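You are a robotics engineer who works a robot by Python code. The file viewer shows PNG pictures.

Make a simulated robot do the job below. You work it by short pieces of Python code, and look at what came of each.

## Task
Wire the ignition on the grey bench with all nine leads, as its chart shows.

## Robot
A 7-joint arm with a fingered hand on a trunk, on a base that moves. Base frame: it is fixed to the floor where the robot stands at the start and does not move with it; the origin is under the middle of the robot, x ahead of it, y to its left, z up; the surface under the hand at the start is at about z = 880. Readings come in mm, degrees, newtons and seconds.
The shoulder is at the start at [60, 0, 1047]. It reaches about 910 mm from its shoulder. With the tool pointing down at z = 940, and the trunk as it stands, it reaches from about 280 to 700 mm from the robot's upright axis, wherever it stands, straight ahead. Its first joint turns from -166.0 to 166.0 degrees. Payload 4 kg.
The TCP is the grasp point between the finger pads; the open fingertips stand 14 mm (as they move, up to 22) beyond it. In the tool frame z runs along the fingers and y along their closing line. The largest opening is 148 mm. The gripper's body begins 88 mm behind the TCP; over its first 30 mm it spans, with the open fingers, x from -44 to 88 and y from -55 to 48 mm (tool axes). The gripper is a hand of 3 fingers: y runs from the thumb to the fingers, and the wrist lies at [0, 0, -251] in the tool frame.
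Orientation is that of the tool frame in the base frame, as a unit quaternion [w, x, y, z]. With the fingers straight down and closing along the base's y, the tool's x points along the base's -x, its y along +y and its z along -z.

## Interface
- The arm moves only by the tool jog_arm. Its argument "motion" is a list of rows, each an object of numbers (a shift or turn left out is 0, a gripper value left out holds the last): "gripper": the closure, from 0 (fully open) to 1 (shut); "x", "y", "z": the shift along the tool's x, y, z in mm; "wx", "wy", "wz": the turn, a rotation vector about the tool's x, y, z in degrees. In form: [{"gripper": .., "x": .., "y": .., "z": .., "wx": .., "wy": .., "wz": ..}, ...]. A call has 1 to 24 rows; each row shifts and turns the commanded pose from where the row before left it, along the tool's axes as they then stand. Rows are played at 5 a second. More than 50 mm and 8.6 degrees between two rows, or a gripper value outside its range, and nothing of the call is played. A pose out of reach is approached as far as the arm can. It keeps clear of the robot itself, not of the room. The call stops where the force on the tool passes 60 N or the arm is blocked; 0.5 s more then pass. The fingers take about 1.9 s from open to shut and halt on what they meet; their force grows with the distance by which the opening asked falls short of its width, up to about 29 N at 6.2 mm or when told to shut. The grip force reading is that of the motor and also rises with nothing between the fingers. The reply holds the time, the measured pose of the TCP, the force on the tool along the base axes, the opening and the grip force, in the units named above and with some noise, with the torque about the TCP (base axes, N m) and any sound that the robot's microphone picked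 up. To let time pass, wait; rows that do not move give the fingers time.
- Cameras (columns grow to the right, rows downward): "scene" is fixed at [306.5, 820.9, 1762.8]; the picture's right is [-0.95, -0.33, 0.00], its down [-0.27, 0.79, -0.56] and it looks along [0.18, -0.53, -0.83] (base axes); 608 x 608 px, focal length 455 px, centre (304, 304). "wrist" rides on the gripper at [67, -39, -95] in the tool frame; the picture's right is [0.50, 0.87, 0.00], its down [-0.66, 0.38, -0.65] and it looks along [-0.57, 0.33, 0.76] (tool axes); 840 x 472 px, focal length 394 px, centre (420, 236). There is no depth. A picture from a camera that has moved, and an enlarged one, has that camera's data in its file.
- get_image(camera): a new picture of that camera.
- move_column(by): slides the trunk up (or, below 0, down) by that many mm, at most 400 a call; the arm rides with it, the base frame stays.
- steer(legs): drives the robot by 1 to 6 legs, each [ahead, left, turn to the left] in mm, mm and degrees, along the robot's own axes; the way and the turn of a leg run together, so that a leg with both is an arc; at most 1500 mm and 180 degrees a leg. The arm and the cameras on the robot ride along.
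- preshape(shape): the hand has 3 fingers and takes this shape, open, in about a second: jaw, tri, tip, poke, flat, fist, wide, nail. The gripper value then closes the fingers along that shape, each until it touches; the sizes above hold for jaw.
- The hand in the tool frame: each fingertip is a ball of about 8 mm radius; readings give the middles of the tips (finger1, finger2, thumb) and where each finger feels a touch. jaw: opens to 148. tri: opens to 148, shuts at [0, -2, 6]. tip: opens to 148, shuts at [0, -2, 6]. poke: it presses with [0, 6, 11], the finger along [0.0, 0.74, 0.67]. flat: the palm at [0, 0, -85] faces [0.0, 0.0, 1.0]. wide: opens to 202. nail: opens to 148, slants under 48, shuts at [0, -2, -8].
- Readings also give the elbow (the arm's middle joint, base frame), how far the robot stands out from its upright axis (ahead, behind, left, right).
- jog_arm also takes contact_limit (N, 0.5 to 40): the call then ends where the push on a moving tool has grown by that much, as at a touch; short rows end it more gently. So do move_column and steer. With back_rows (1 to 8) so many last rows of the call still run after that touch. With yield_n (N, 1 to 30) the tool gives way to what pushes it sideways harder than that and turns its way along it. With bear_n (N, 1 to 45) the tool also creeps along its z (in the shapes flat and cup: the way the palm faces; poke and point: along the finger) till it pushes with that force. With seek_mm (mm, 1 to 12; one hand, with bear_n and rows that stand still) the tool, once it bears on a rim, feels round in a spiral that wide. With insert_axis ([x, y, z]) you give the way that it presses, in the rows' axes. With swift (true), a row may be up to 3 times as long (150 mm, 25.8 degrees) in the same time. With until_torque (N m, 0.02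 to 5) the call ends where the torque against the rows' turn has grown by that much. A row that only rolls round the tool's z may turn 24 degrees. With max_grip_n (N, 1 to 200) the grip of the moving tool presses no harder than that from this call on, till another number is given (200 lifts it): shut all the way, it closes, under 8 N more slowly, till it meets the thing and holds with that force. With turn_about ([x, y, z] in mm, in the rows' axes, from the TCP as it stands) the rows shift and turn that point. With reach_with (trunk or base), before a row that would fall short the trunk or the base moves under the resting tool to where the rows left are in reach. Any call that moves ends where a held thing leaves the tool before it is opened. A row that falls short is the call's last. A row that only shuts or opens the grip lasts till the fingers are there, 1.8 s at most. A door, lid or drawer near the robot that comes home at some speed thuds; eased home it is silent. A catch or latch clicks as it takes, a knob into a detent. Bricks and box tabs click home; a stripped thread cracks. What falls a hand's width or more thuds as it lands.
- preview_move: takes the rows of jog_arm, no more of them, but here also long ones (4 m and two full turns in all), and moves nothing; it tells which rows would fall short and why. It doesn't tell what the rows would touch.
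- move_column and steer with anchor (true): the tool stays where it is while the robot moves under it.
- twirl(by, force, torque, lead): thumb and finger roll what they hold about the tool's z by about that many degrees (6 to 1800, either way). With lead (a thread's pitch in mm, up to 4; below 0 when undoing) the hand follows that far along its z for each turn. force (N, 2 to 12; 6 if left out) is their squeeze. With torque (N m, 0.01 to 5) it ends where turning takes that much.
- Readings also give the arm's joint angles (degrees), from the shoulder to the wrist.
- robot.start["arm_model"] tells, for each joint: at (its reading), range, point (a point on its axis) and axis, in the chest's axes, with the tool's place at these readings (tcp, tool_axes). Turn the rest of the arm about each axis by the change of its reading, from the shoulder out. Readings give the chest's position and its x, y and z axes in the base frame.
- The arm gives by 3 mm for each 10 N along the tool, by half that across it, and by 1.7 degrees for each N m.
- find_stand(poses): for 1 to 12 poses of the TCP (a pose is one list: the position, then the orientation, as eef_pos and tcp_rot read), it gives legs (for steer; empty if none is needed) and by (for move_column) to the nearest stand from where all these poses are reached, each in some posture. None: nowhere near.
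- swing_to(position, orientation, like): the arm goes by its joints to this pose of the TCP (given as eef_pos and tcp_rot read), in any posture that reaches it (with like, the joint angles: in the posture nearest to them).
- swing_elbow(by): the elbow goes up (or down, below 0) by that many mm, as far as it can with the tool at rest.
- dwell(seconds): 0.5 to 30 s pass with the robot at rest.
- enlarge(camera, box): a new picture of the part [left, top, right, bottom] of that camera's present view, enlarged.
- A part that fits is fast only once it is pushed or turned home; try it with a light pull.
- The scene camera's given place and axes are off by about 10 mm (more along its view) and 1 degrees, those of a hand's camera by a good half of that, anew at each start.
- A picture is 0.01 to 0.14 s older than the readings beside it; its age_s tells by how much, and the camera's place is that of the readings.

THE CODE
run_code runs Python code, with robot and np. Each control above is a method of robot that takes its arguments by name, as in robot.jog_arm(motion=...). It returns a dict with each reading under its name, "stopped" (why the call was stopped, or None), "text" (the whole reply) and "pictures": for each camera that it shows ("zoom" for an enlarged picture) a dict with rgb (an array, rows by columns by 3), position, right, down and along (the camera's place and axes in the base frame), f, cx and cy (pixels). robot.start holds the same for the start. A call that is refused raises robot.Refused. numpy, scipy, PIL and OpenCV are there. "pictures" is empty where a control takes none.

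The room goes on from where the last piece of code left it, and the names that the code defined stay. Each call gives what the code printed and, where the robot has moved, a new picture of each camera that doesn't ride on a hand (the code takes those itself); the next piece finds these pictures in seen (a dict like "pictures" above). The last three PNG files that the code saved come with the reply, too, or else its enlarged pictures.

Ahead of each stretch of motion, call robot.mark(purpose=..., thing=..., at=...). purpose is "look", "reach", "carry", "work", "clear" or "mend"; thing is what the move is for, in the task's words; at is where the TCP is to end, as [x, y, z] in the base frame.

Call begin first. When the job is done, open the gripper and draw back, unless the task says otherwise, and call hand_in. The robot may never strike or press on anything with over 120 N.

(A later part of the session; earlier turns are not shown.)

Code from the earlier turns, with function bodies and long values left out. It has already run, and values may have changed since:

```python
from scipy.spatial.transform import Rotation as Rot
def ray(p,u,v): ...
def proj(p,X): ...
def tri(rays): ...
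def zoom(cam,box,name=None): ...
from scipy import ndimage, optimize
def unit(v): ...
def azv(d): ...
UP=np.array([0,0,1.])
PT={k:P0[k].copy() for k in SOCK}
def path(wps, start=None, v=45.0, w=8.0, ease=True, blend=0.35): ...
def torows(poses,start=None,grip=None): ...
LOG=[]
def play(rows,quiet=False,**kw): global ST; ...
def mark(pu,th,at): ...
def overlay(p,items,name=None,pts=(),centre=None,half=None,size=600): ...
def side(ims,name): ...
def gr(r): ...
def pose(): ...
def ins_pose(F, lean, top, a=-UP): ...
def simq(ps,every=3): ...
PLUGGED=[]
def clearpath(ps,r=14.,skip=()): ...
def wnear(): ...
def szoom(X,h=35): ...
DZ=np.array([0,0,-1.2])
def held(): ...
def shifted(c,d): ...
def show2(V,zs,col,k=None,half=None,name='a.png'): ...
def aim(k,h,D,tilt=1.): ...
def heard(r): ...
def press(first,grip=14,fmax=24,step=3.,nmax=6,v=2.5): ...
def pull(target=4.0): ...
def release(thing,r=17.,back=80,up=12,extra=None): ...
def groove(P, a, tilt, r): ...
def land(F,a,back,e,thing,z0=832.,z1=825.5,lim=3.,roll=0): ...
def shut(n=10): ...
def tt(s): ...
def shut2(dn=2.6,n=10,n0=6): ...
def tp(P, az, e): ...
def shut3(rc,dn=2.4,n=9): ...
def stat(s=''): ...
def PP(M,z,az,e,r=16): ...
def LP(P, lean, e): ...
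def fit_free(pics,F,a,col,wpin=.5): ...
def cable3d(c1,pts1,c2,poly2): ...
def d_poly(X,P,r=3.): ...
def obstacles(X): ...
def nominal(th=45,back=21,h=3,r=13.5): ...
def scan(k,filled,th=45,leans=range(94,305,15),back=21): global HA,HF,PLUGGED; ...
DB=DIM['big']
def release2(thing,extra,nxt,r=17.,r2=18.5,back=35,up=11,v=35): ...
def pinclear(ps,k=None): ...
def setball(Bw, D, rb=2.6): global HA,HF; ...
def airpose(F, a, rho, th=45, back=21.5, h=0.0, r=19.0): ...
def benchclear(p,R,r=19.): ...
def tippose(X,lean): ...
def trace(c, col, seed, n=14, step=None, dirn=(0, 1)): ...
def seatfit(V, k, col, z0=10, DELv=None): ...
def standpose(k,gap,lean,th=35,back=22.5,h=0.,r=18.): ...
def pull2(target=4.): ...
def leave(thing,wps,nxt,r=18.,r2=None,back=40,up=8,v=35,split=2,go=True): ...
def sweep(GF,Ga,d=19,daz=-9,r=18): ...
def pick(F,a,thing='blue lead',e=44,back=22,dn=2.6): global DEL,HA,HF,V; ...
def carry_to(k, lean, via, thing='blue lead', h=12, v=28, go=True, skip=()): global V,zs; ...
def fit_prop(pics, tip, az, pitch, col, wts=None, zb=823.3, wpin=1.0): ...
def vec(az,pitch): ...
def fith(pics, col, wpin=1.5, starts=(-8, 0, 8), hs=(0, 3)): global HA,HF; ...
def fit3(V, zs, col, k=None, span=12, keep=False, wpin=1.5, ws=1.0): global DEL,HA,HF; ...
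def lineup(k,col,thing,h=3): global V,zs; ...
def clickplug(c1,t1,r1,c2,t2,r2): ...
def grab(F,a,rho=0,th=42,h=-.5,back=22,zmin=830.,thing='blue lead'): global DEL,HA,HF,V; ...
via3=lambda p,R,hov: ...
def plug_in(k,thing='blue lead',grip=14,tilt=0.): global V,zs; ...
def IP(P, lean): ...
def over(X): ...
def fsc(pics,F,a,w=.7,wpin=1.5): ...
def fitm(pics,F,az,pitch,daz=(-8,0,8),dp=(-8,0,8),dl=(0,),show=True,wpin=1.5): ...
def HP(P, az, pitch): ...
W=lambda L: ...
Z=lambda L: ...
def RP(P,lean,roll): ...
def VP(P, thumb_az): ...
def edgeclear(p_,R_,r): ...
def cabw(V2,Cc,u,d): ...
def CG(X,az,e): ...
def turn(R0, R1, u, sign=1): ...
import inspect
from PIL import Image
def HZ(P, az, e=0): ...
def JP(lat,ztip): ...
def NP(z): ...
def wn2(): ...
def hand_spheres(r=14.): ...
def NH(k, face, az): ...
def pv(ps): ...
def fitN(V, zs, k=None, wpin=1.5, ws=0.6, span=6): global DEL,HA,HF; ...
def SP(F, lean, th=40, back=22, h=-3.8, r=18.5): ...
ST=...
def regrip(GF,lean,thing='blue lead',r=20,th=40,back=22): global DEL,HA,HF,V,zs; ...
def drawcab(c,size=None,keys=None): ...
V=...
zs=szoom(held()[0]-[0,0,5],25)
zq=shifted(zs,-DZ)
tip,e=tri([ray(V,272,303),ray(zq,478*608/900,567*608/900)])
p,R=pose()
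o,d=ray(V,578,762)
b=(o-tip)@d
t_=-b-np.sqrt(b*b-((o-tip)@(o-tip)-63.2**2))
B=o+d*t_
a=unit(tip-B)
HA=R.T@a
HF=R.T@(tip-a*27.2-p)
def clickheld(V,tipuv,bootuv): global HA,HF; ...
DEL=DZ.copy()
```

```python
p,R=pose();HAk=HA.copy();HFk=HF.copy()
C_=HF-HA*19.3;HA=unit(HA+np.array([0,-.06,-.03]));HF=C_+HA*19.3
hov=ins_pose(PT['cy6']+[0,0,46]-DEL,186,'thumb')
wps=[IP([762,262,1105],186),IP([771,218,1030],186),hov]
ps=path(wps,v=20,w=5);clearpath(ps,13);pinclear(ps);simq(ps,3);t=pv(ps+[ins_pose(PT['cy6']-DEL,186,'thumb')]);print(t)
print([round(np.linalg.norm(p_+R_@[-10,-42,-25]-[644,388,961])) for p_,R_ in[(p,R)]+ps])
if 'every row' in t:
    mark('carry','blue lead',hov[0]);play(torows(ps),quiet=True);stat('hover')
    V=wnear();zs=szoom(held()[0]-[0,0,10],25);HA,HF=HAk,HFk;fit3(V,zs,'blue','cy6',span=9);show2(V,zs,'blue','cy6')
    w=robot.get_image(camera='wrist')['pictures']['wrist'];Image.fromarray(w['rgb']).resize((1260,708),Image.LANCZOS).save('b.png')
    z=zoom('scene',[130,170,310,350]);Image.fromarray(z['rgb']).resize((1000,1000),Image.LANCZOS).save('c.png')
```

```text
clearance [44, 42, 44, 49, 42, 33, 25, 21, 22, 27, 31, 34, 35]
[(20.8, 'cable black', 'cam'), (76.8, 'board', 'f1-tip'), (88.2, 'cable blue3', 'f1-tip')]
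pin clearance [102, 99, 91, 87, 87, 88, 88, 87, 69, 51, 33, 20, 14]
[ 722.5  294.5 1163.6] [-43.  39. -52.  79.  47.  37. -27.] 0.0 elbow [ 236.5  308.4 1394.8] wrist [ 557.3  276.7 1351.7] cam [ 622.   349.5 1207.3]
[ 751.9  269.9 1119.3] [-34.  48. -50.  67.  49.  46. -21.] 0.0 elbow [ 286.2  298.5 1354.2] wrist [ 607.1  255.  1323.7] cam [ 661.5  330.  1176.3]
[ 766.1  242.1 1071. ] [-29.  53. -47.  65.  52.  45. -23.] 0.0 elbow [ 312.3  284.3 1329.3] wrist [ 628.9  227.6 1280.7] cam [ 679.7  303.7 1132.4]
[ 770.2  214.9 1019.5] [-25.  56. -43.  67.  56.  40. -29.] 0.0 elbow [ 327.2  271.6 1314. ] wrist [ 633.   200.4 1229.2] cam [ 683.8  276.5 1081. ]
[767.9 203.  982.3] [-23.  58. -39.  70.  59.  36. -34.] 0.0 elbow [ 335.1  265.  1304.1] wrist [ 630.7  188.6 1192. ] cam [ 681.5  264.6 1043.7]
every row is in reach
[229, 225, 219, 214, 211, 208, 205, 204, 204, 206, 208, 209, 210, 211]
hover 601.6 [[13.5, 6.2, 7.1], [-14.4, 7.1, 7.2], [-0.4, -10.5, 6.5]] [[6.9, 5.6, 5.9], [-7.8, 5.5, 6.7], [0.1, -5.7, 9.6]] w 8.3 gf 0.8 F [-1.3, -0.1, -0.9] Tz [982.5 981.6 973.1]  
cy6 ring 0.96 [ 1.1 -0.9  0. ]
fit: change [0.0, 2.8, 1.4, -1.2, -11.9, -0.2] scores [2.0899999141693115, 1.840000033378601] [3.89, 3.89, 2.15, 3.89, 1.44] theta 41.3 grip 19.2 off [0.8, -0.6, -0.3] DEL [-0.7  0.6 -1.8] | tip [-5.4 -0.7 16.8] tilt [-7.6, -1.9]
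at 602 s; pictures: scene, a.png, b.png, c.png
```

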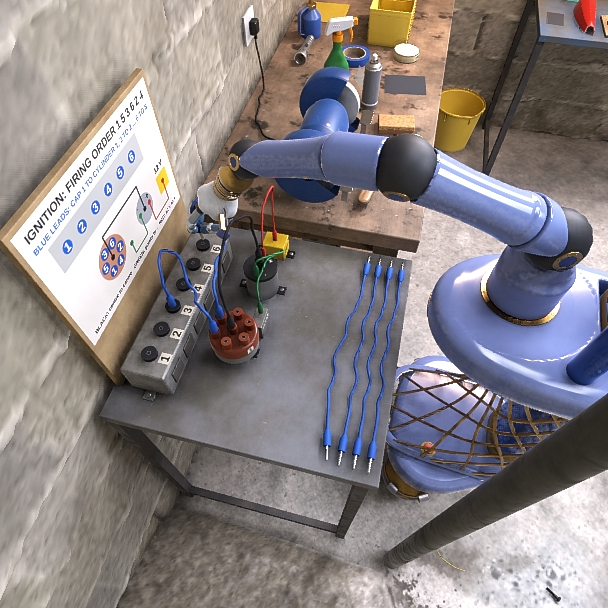

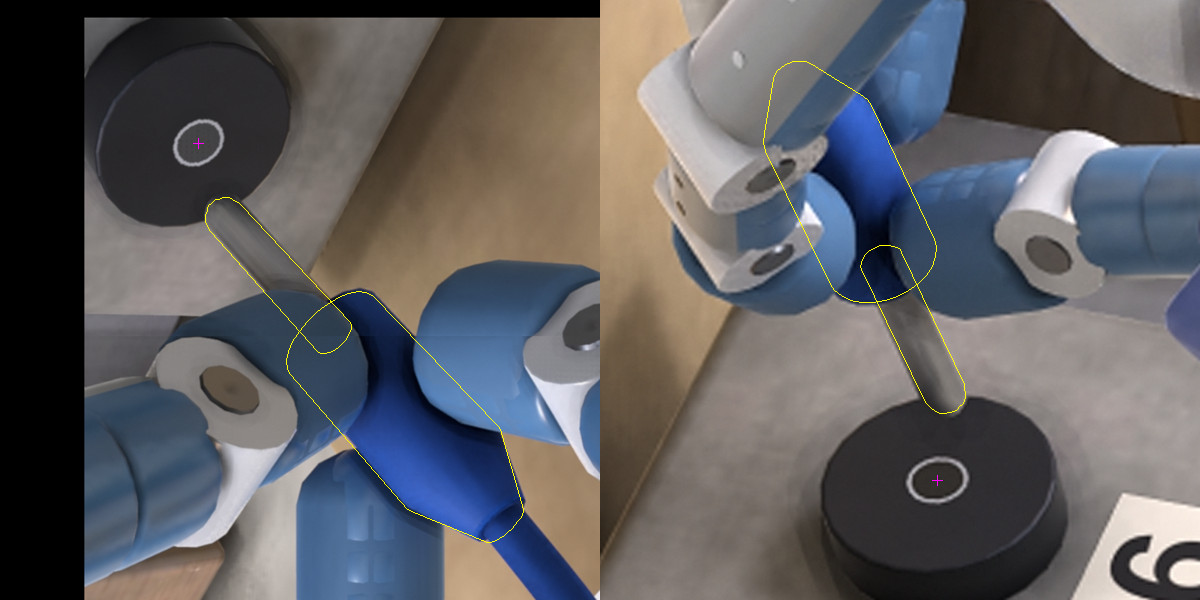

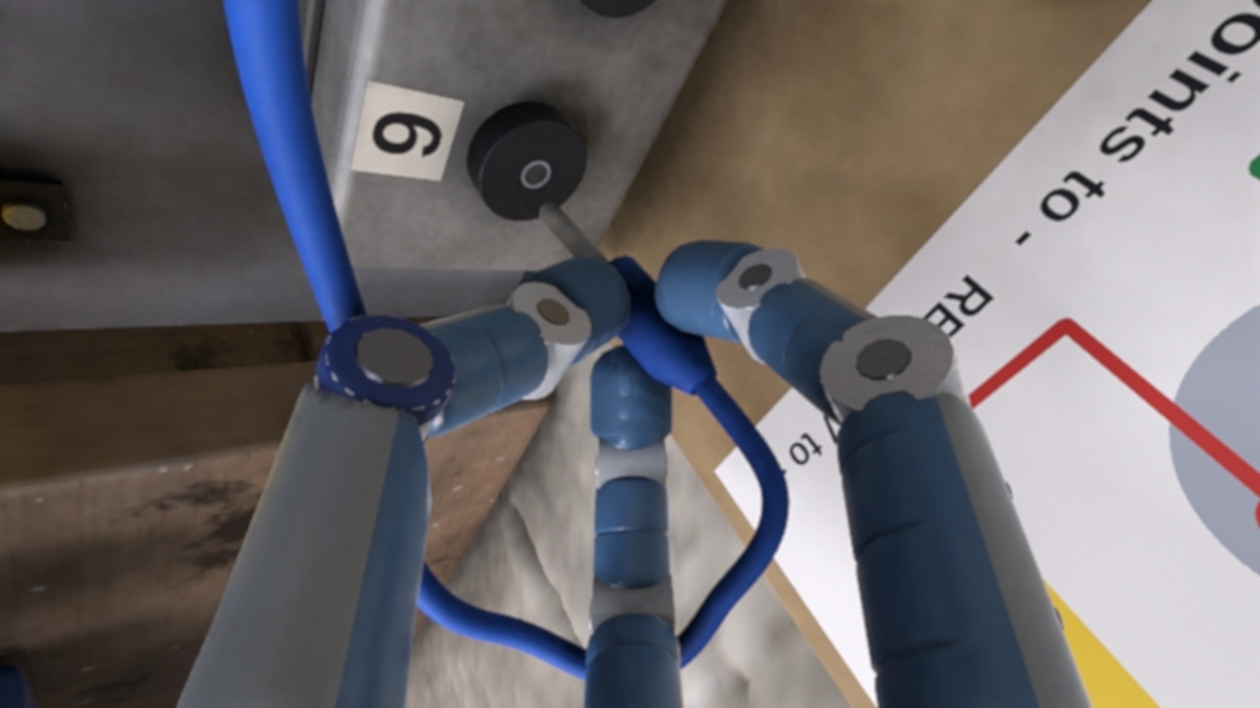

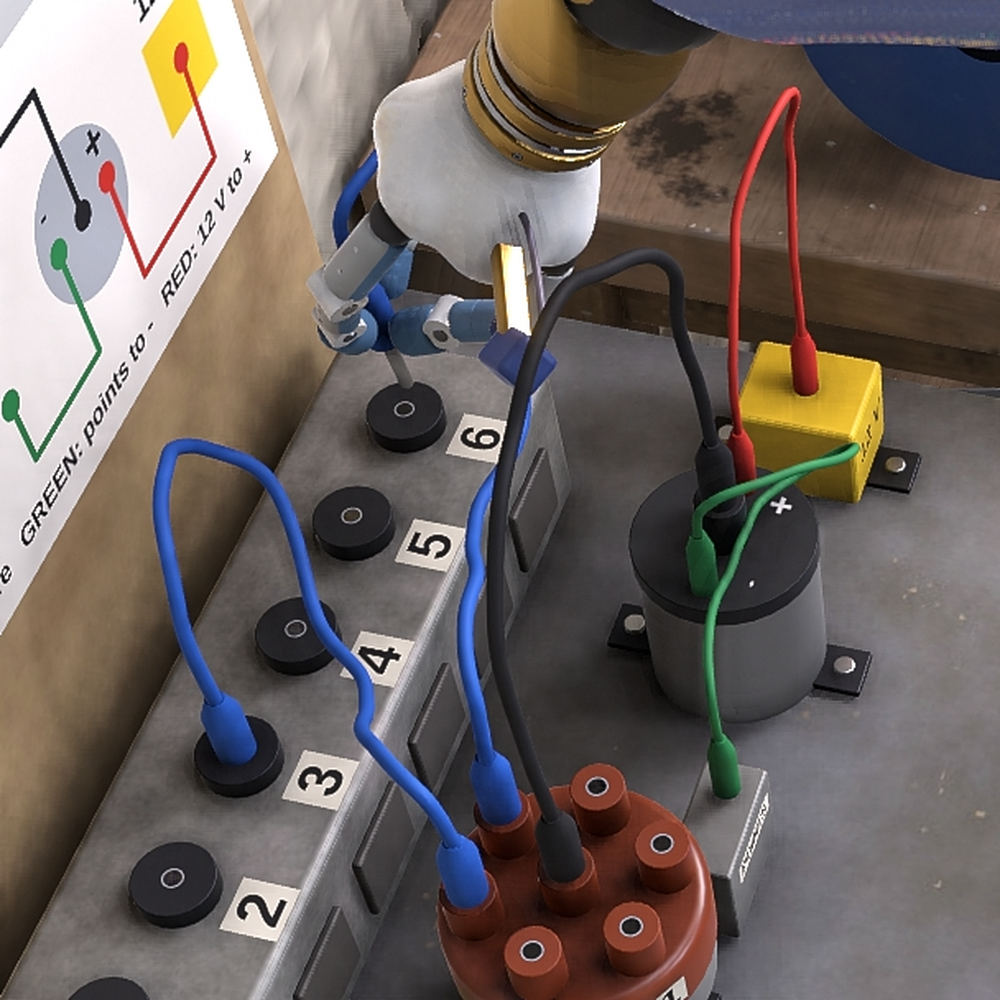

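```python
prev=None
for i,r_ in enumerate(LOG):
    t=tt(r_)
    if sum(x is not None for x in t)>=2 and r_['finger_force']<3 and prev is not None and prev['finger_force']>5 and r_['fingertips'][2][1]>-16:
        print('---',i)
        for q in LOG[i-1:i+3]: print(q['clock'],q['fingertips'],tt(q),'w',q['gripper_width'],'gf',q['finger_force'],(q['stopped'] or '')[:50])
    prev=r_
print(ST['text'][:400])
```

```text
--- 218
519.4 [[12.7, 4.1, 5.5], [-12.6, 5.4, 5.3], [-0.3, -8.5, 3.2]] [[8.2, 5.9, 4.8], [-8.0, 5.8, 6.6], [-0.7, -5.3, 8.1]] w 15.2 gf 8.9 
522.5 [[13.2, 7.5, 6.2], [-13.0, 7.7, 7.3], [0.3, -13.8, 6.0]] [[7.5, 9.6, 8.2], [-7.3, 9.5, 7.6], None] w 11.1 gf 0.1 stopped in row 7: the held thing left the tool; th
525.4 [[12.1, 6.8, 6.5], [-12.2, 6.8, 5.7], [0.3, -13.8, 6.0]] [[6.1, 9.4, 6.8], [-7.6, 8.5, 7.5], None] w 11.4 gf 0.1 
526.9 [[12.3, 7.5, 4.2], [-14.4, 7.3, 4.8], [0.5, -17.7, 6.1]] [[6.7, 10.5, 7.3], [-7.7, 9.1, 6.7], None] w 19.5 gf 0.0 
--- 243
594.7 [[12.9, 5.1, 5.2], [-12.3, 6.0, 5.0], [-0.1, -9.9, 4.0]] [[6.9, 4.5, 5.7], [-7.4, 4.9, 4.9], [0.2, -4.8, 7.5]] w 14.9 gf 8.7 
601.6 [[13.5, 6.2, 7.1], [-14.4, 7.1, 7.2], [-0.4, -10.5, 6.5]] [[6.9, 5.6, 5.9], [-7.8, 5.5, 6.7], [0.1, -5.7, 9.6]] w 8.3 gf 0.8 
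clock: 601.6
eef_pos: [766.3, 205.0, 983.6]
tcp_rot: [0.185, 0.673, 0.681, 0.221]
force: [-1.3, -0.1, -0.9]
moment: [0.06, 0.02, -0.06]
gripper_width: 8.3
finger_force: 0.8
shape: jaw
fingertips: [[13.5, 6.2, 7.1], [-14.4, 7.1, 7.2], [-0.4, -10.5, 6.5]]
touch: [[6.9, 5.6, 5.9], [-7.8, 5.5, 6.7], [0.1, -5.7, 9.6]]
joint angles: [-22.9, 57.0, -38.9, 70.5, 58.6, 35.2, -34.3]
elbow: [334.3, 266.2, 130
at 602 s; pictures: none, as the robot has not moved
```

```python
g=aim('cy6',2.5,DB,tilt=.7);mark('carry','blue lead',g[0]);play(torows(path([g],v=4,w=2)),quiet=True);stat()
V=wnear();zs=szoom(held()[0]-[0,0,10],25);fit3(V,zs,'blue','cy6',span=3,keep=True);show2(V,zs,'blue','cy6')
```

```text
603.1 [[13.5, 6.2, 7.1], [-14.4, 7.1, 7.2], [-0.4, -10.5, 6.5]] [[7.2, 6.5, 7.8], [-8.3, 7.2, 6.5], [0.2, -6.4, 10.5]] w 8.3 gf 0.2 F [-0.7, 0.8, -0.1] Tz [967.5 966.2 956.7]  
cy6 ring 0.76 [ 0.  -0.1  0. ]
fit: change [-1.0, 1.4, 0.7, 3.7, -4.7, -0.1] scores [2.0, 1.440000057220459] [3.43, 3.35] theta 46.0 grip 20.0 off [-0.1, 0.6, 0.6] DEL [-0.7  0.7 -1.7] | tip [-3.4  1.1  0.9] tilt [-7.5, 2.5]
at 603 s; pictures: scene, a.png
```

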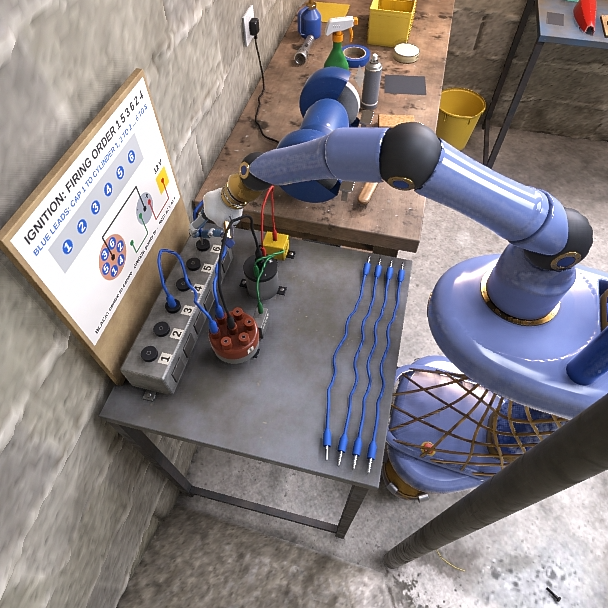

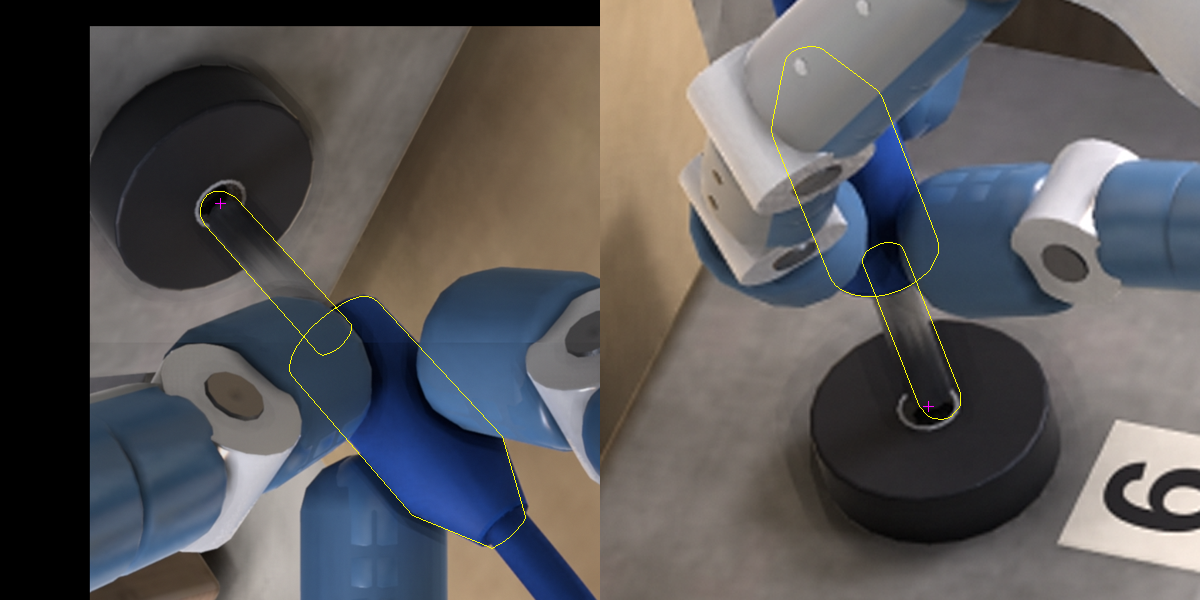

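```python
p,R=pose();F,a=held();t=F+a*27.2-PT['cy6'];print(t)
d=np.array([-t[0],-t[1],0]);s_=np.array([a[0],a[1],0])*47
ps=[(p+d*.6+[0,0,.3],R),(p+d,R),(p+d+[0,0,-1.5],R),(p+d+[0,0,-3.5],R),(p+d+s_*.12+[0,0,-5.5],R),(p+d+s_*.3+[0,0,-8],R),(p+d+s_*.5+[0,0,-10.5],R)]
mark('work','blue lead',ps[-1][0]);r_=play(torows(ps),quiet=True,contact_limit=3);stat('in')
V=wnear();zs=szoom(held()[0]-[0,0,10],25);show2(V,zs,'blue','cy6')
```

```text
[-3.   1.   3.6]
in 604.8 [[13.4, 6.8, 7.3], [-14.4, 7.1, 7.2], [-0.4, -10.5, 6.5]] [[7.1, 6.4, 6.9], [-7.3, 6.4, 6.7], [0.4, -6.5, 10.7]] w 8.3 gf 0.6 F [-0.1, 1.5, 0.5] Tz [965.4 963.8 954.4] stopped in row 6: the force on the tool changed by as much as was asked; the commanded pose now lies on the row's line, as far along as the tool got
at 605 s; pictures: scene, a.png
```

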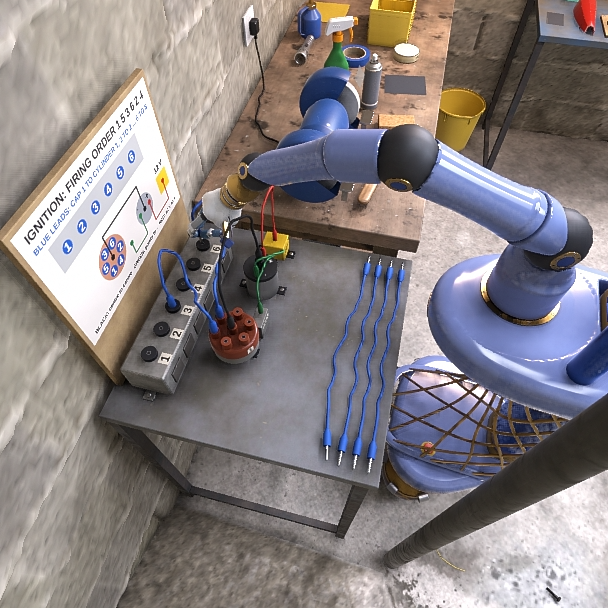

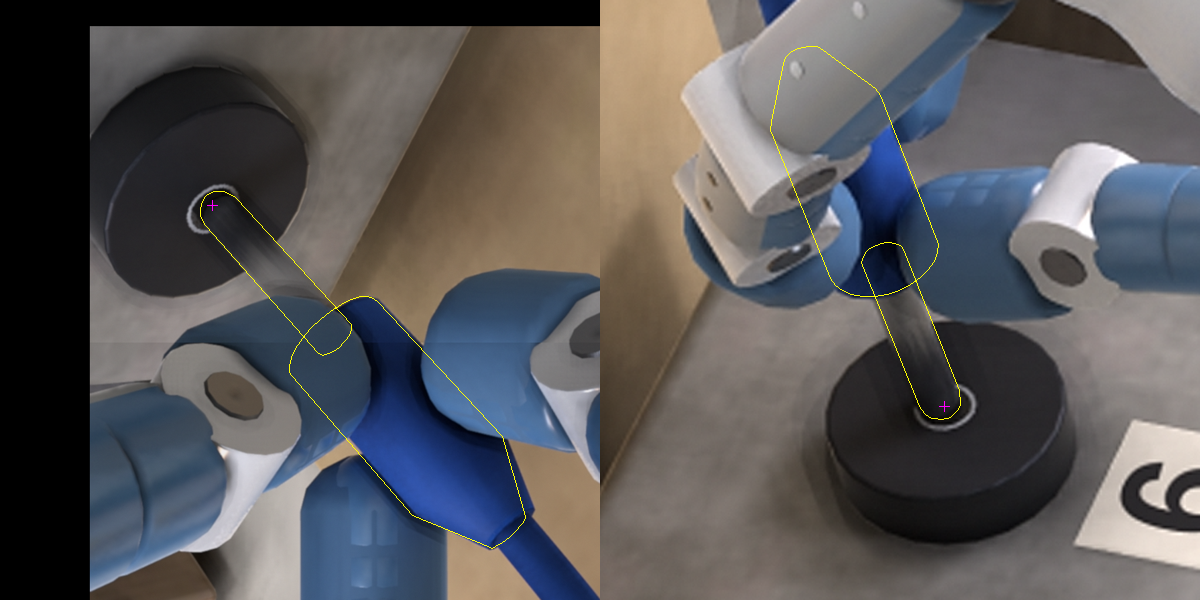

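```python
fit3(V,zs,'blue','cy6',span=3,keep=True);F,a=held();print(F+a*27.2-PT['cy6'])
side([overlay(q,[(F,a,DB)],pts=[PT['cy6']],centre=PT['cy6']+[0,0,5],half=15) for q in(shifted(V,DEL),zs)],'a.png')
side([overlay(q,[],centre=PT['cy6']+[0,0,5],half=15) for q in(shifted(V,DEL),zs)],'b.png')
```

```text
cy6 ring 0.78 [ 0.4 -0.6  0. ]
fit: change [-0.5, 1.2, -0.3, 2.9, -4.7, 0.1] scores [1.9900000095367432, 1.649999976158142] [3.63, 3.15] theta 50.7 grip 19.9 off [-0.6, 1.2, 1.2] DEL [-0.7  1.1 -2.1] | tip [-2.7  2.3 -0.9] tilt [-12.3, 5.3]
[-2.1  2.   1.8]
at 605 s; pictures: a.png, b.png
```

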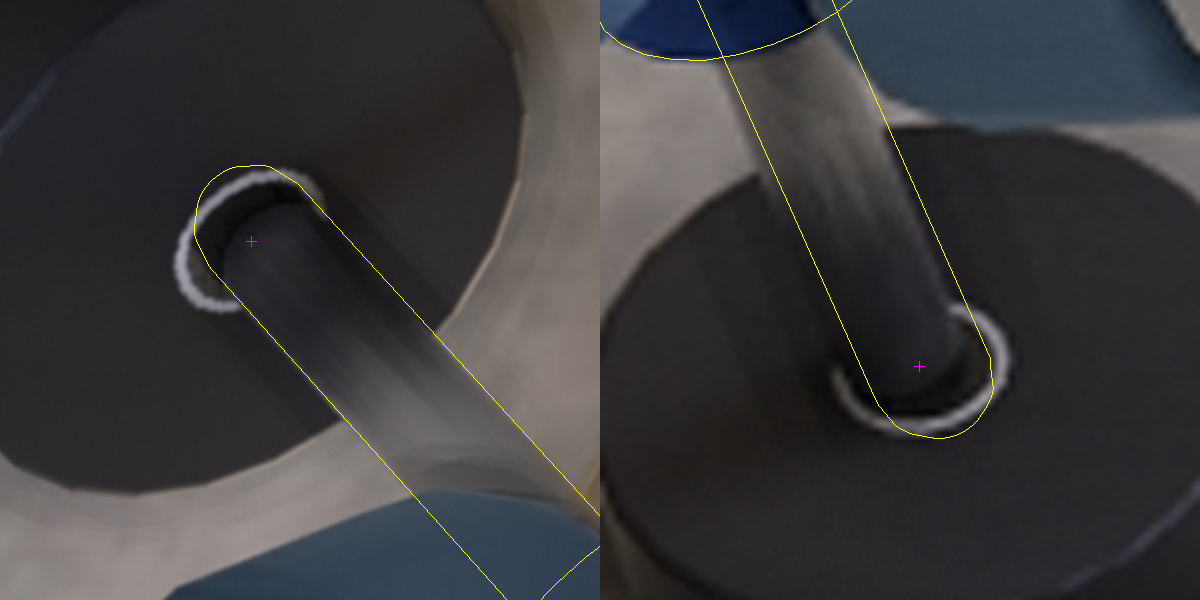

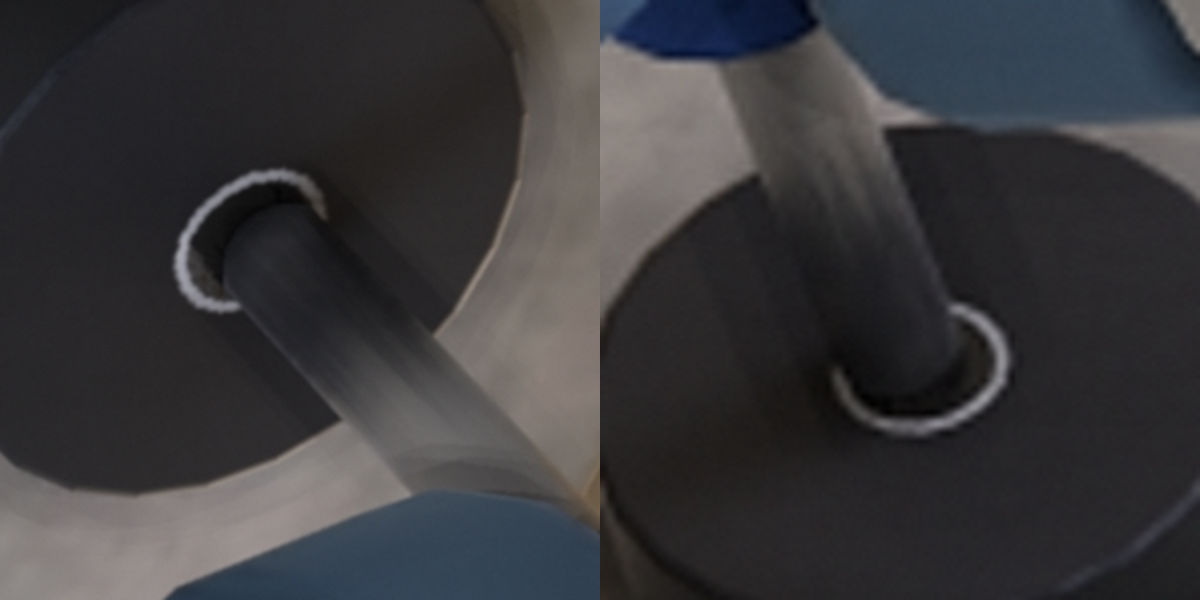

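```python
p,R=pose();d=np.array([-1.7,.4,0]);s_=np.array([-6.,1.5,0])
ps=[(p+d*.3+[0,0,1.],R),(p+d+[0,0,.8],R),(p+d+[0,0,-.7],R),(p+d+s_*.08+[0,0,-2.5],R),(p+d+s_*.2+[0,0,-4.5],R),(p+d+s_*.4+[0,0,-7],R),(p+d+s_*.6+[0,0,-9.5],R)]
r_=play(torows(ps),quiet=True,contact_limit=4.5);stat('in')
V=wnear();zs=szoom(PT['cy6']+[0,0,15],25)
side([overlay(q,[],centre=PT['cy6']+[0,0,22],half=36) for q in(shifted(V,DEL),zs)],'b.png')
```

```text
in 606.6 [[13.4, 6.8, 7.3], [-14.4, 7.1, 7.2], [-0.4, -10.5, 6.5]] [[6.5, 7.1, 7.1], [-7.7, 6.6, 6.7], None] w 8.2 gf 0.9 F [0.8, 0.4, 0.3] Tz [957.1 955.5 946. ]
at 607 s; pictures: scene, b.png
```

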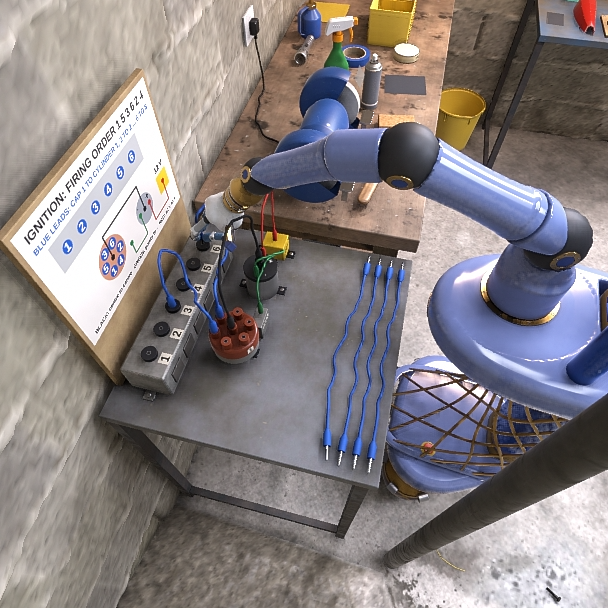

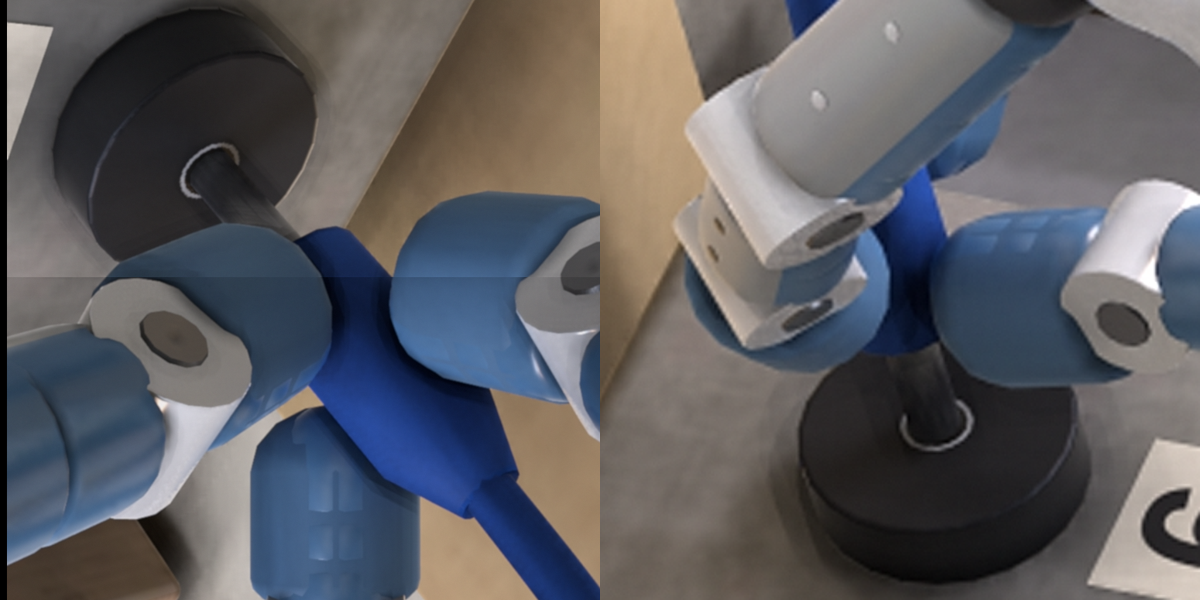

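```python
p,R=pose();ps=[(p+[-.7,.2,-2],R),(p+[-1.2,.3,-4],R)]
r_=play(torows(ps),quiet=True,contact_limit=4.5);stat('in')
play([dict(gripper=gr(11.3)),dict(),dict()],quiet=True,max_grip_n=13);stat('squeezed')
V=wnear();zs=szoom(PT['cy6']+[0,0,15],25)
p,R=pose();HA=R.T@-UP;T=np.array(ST['fingertips']);HF=(T[0]+T[1])/2+HA*19.5;fith([V],'blue',starts=(-3,3),hs=(-1,1));show2(V,zs,'blue','cy6');F,a=held();print(F-PT['cy6'],np.degrees(a[:2]))
```

```text
in 607.4 [[13.4, 6.8, 7.3], [-14.4, 7.1, 7.2], [-0.4, -10.5, 6.5]] [[6.7, 7.0, 7.8], [-8.3, 6.3, 7.2], None] w 8.3 gf 1.1 F [0.3, 1.5, 3.8] Tz [953.7 952.2 942.7]  
squeezed 608.3 [[11.8, 4.6, 5.3], [-12.9, 6.3, 6.2], [0.0, -6.9, 4.7]] [[6.5, 4.5, 5.2], [-8.1, 5.7, 5.5], [-0.8, -2.0, 6.8]] w 8.9 gf 11.5 F [0.3, 1.2, 3.3] Tz [953.2 951.9 945.7]  
held: h 2.2 side 0.1 theta 39.4 yaw -2.5 grip 17.8 scores [1.12, 1.11, 0.99, 1.11]
[-0.9  1.3 18. ] [-0.8  1.3]
at 608 s; pictures: scene, a.png
```

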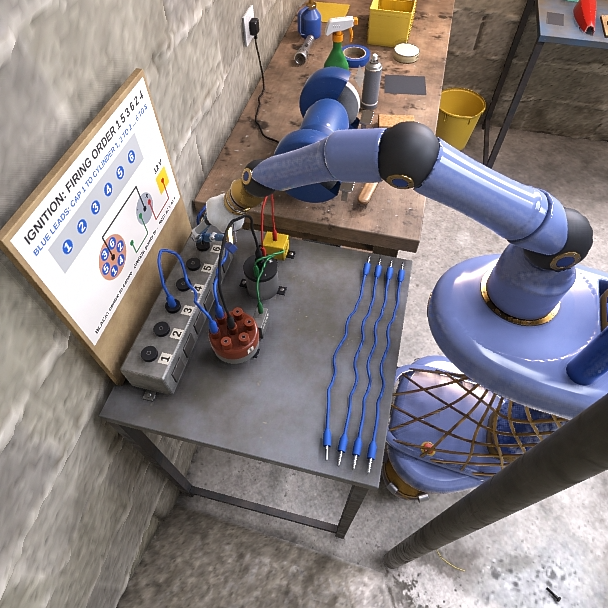

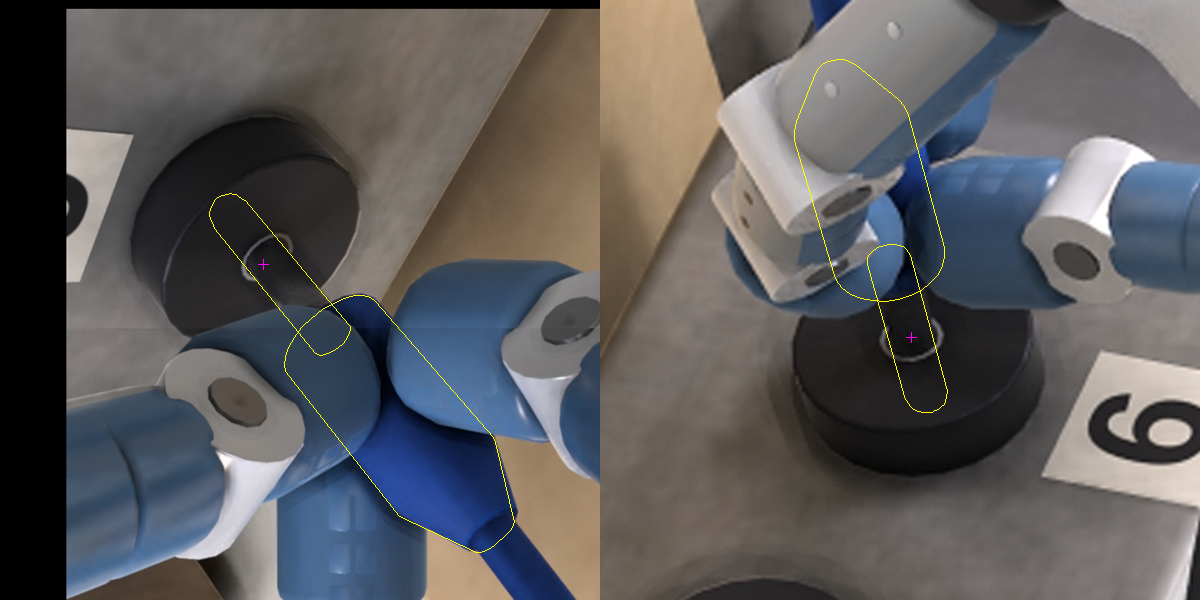

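```python
p,R=pose();mark('work','blue lead',p-[0,0,18]);play(torows([(p+[.8,0,-1.5],R)]),quiet=True)
ok=press(18,v=3.5,grip=14,nmax=4,fmax=22);stat()
if ok: pull2();PLUGGED.append('cy6')
V=wnear();zs=szoom(PT['cy6']+[0,0,10],25);side([Image.fromarray(V['rgb']).resize((540,607)),Image.fromarray(zs['rgb'])],'a.png');print(ok)
```

```text
down 15.6 F [-0.7, -0.4, 11.1] gf 11.5  
  down 17.9 F [-0.8, 1.0, 10.7] gf 11.4  
  down 20.3 F [0.0, 1.2, 11.9] gf 11.2 heard: snap 
 611.8 [[12.2, 6.5, 6.3], [-12.9, 6.3, 6.2], [0.8, -4.6, 3.2]] [[6.3, 5.6, 6.4], [-8.5, 6.8, 6.9], [0.8, -0.9, 5.6]] w 8.9 gf 11.2 F [0.0, 1.2, 11.9] Tz [933.1 931.4 927.8]  heard: snap
  pull: up 2.2 F [0.4, 0.4, -3.3] [1.56, 0.36, -2.96]  
True
at 613 s; pictures: scene, a.png
```

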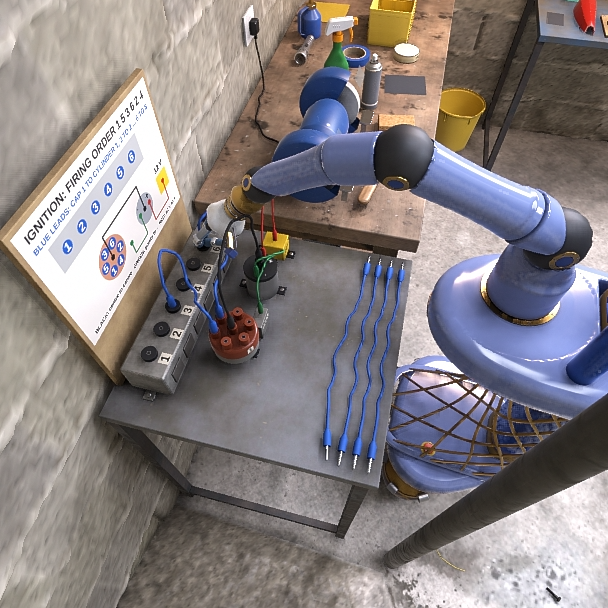

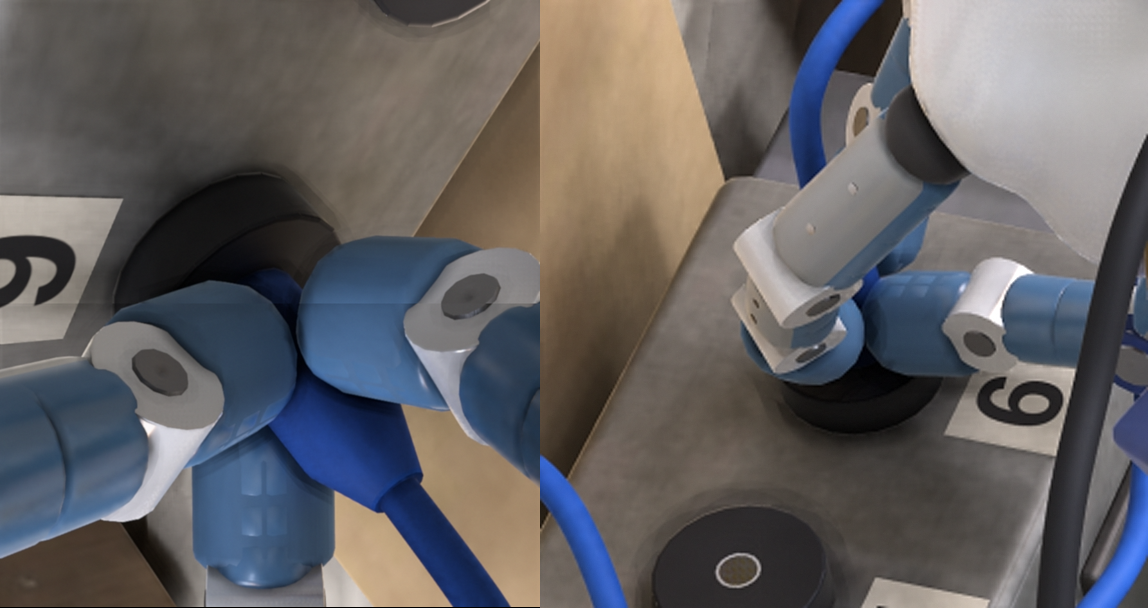

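```python
p,R=pose();z_=R[:,2]
ps=[(p+[0,0,.5],R),(p+[0,0,1.5]-z_*3,R),(p+[0,0,4]-z_*14,R),(p+[0,0,8]-z_*28,R),(p+[0,0,14]-z_*42,R),(p+[0,0,22]-z_*52,R)]
clearpath(ps,17,skip=('plug cy6','tcy6'))
mark('clear','blue lead',ps[-1][0]);r_=play(torows(ps,grip=gr(17.5)),quiet=True,contact_limit=6);stat('out')
w=robot.get_image(camera='wrist')['pictures']['wrist'];Image.fromarray(w['rgb']).resize((1260,708),Image.LANCZOS).save('b.png')
z=zoom('scene',[160,170,290,300]);Image.fromarray(z['rgb']).resize((1000,1000),Image.LANCZOS).save('c.png')
```

```text
clearance [9, 11, 16, 18, 15, 4]
[(4.4, 'cable black', 'camarm'), (18.2, 'cable red', 'thumb-palm'), (48.0, 'plug coilc', 'thumb-mid')]
out 615.7 [[10.3, 6.9, 5.1], [-9.5, 3.6, 4.0], [0.8, -14.5, 5.1]] [None, None, None] w 13.1 gf 1.7 F [1.4, 3.3, -3.2] Tz [955.9 953.4 942. ] stopped in row 4: the force on the tool changed by as much as was asked; the commanded pose now lies on the row's line, as far along as the tool got
at 616 s; pictures: scene, b.png, c.png
```

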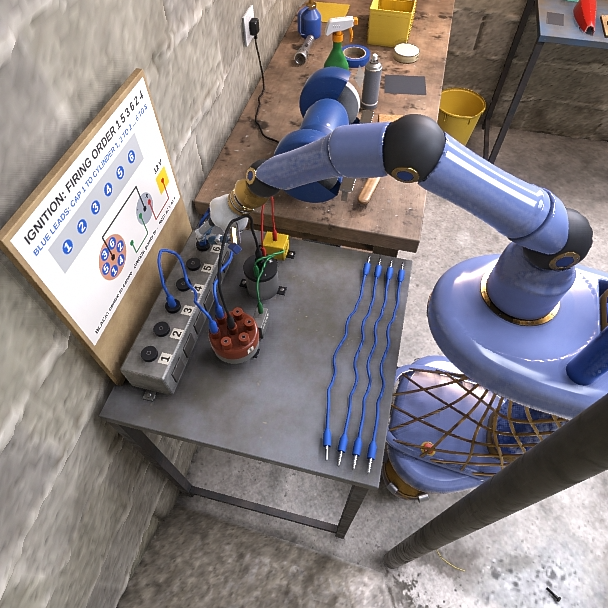

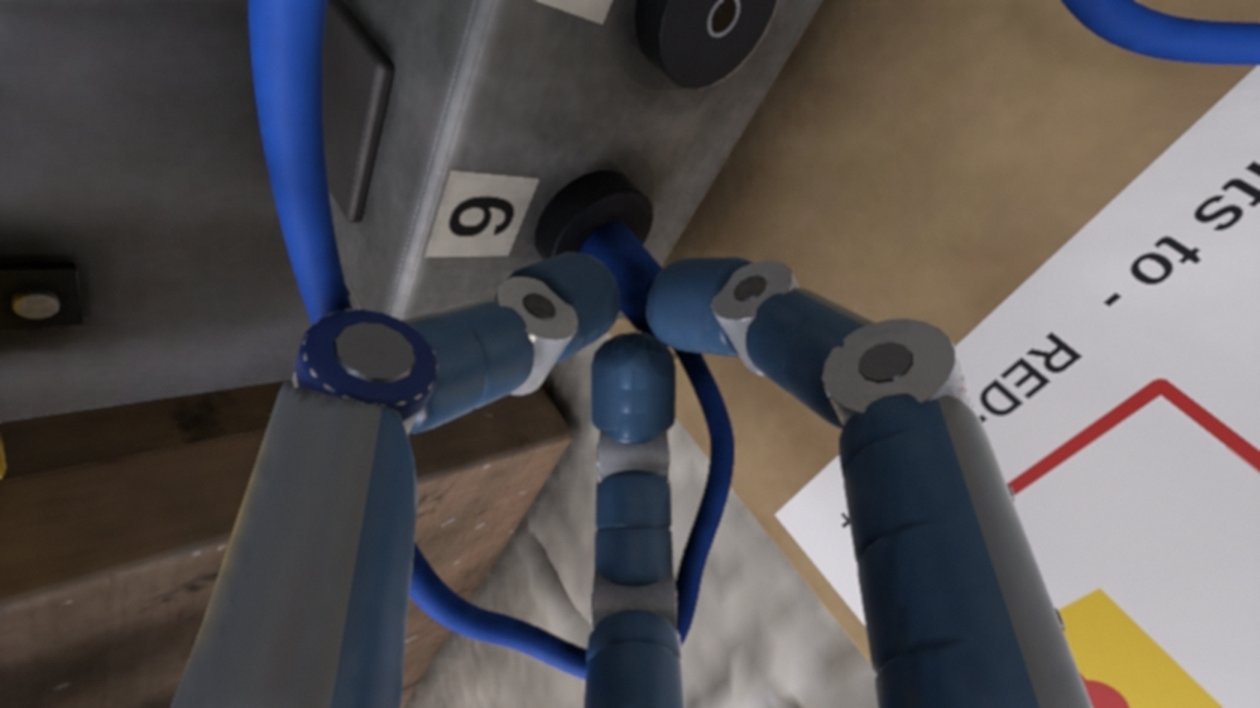

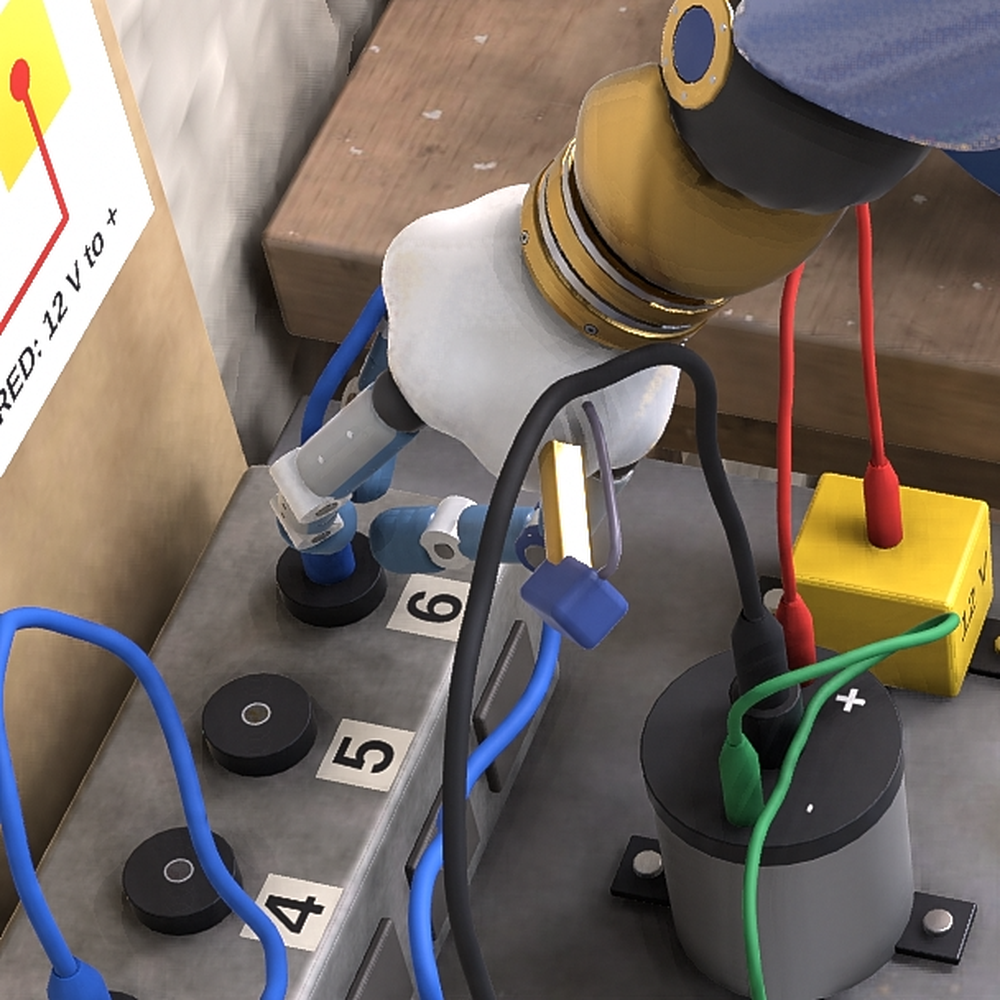

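```python
p,R=pose();print(p,ST['joint angles']);z_=R[:,2]
def roll(R,deg): return R@Rot.from_rotvec([0,0,np.radians(deg)]).as_matrix()
ps=[(p+z_*2+[-1,0,-1],roll(R,4))]+[(p+z_*2+[-2-i*.4,0,-1],roll(R,4+8*i)) for i in range(1,8)]
clearpath(ps,12,skip=());print(pv(ps))
mark('mend','blue lead',ps[-1][0]);r_=play(torows(ps,grip=gr(12)),quiet=True,contact_limit=5);stat('rolled')
w=robot.get_image(camera='wrist')['pictures']['wrist'];Image.fromarray(w['rgb']).resize((1260,708),Image.LANCZOS).save('b.png')
z=zoom('scene',[160,170,290,300]);Image.fromarray(z['rgb']).resize((1000,1000),Image.LANCZOS).save('c.png')
```

```text
[751.9 203.4 954.9] [-17.5, 52.6, -25.5, 81.3, 67.9, 20.5, -51.9]
clearance [6, 5, 4, 3, 2, 2, 2, 2]
[(1.7, 'plug cy6', 'f1-tip'), (14.5, 'cable red', 'flange'), (19.8, 'cable black', 'flange')]
every row is in reach
rolled 617.1 [[6.6, 3.4, 3.6], [-5.5, 3.2, 3.8], [0.9, -8.3, 4.3]] [None, None, None] w 8.7 gf 11.7 F [1.4, 1.1, 0.0] Tz [956.3 952.4 947.6] stopped in row 5: the held thing left the tool; the commanded pose is now the measured one
at 617 s; pictures: scene, b.png, c.png
```

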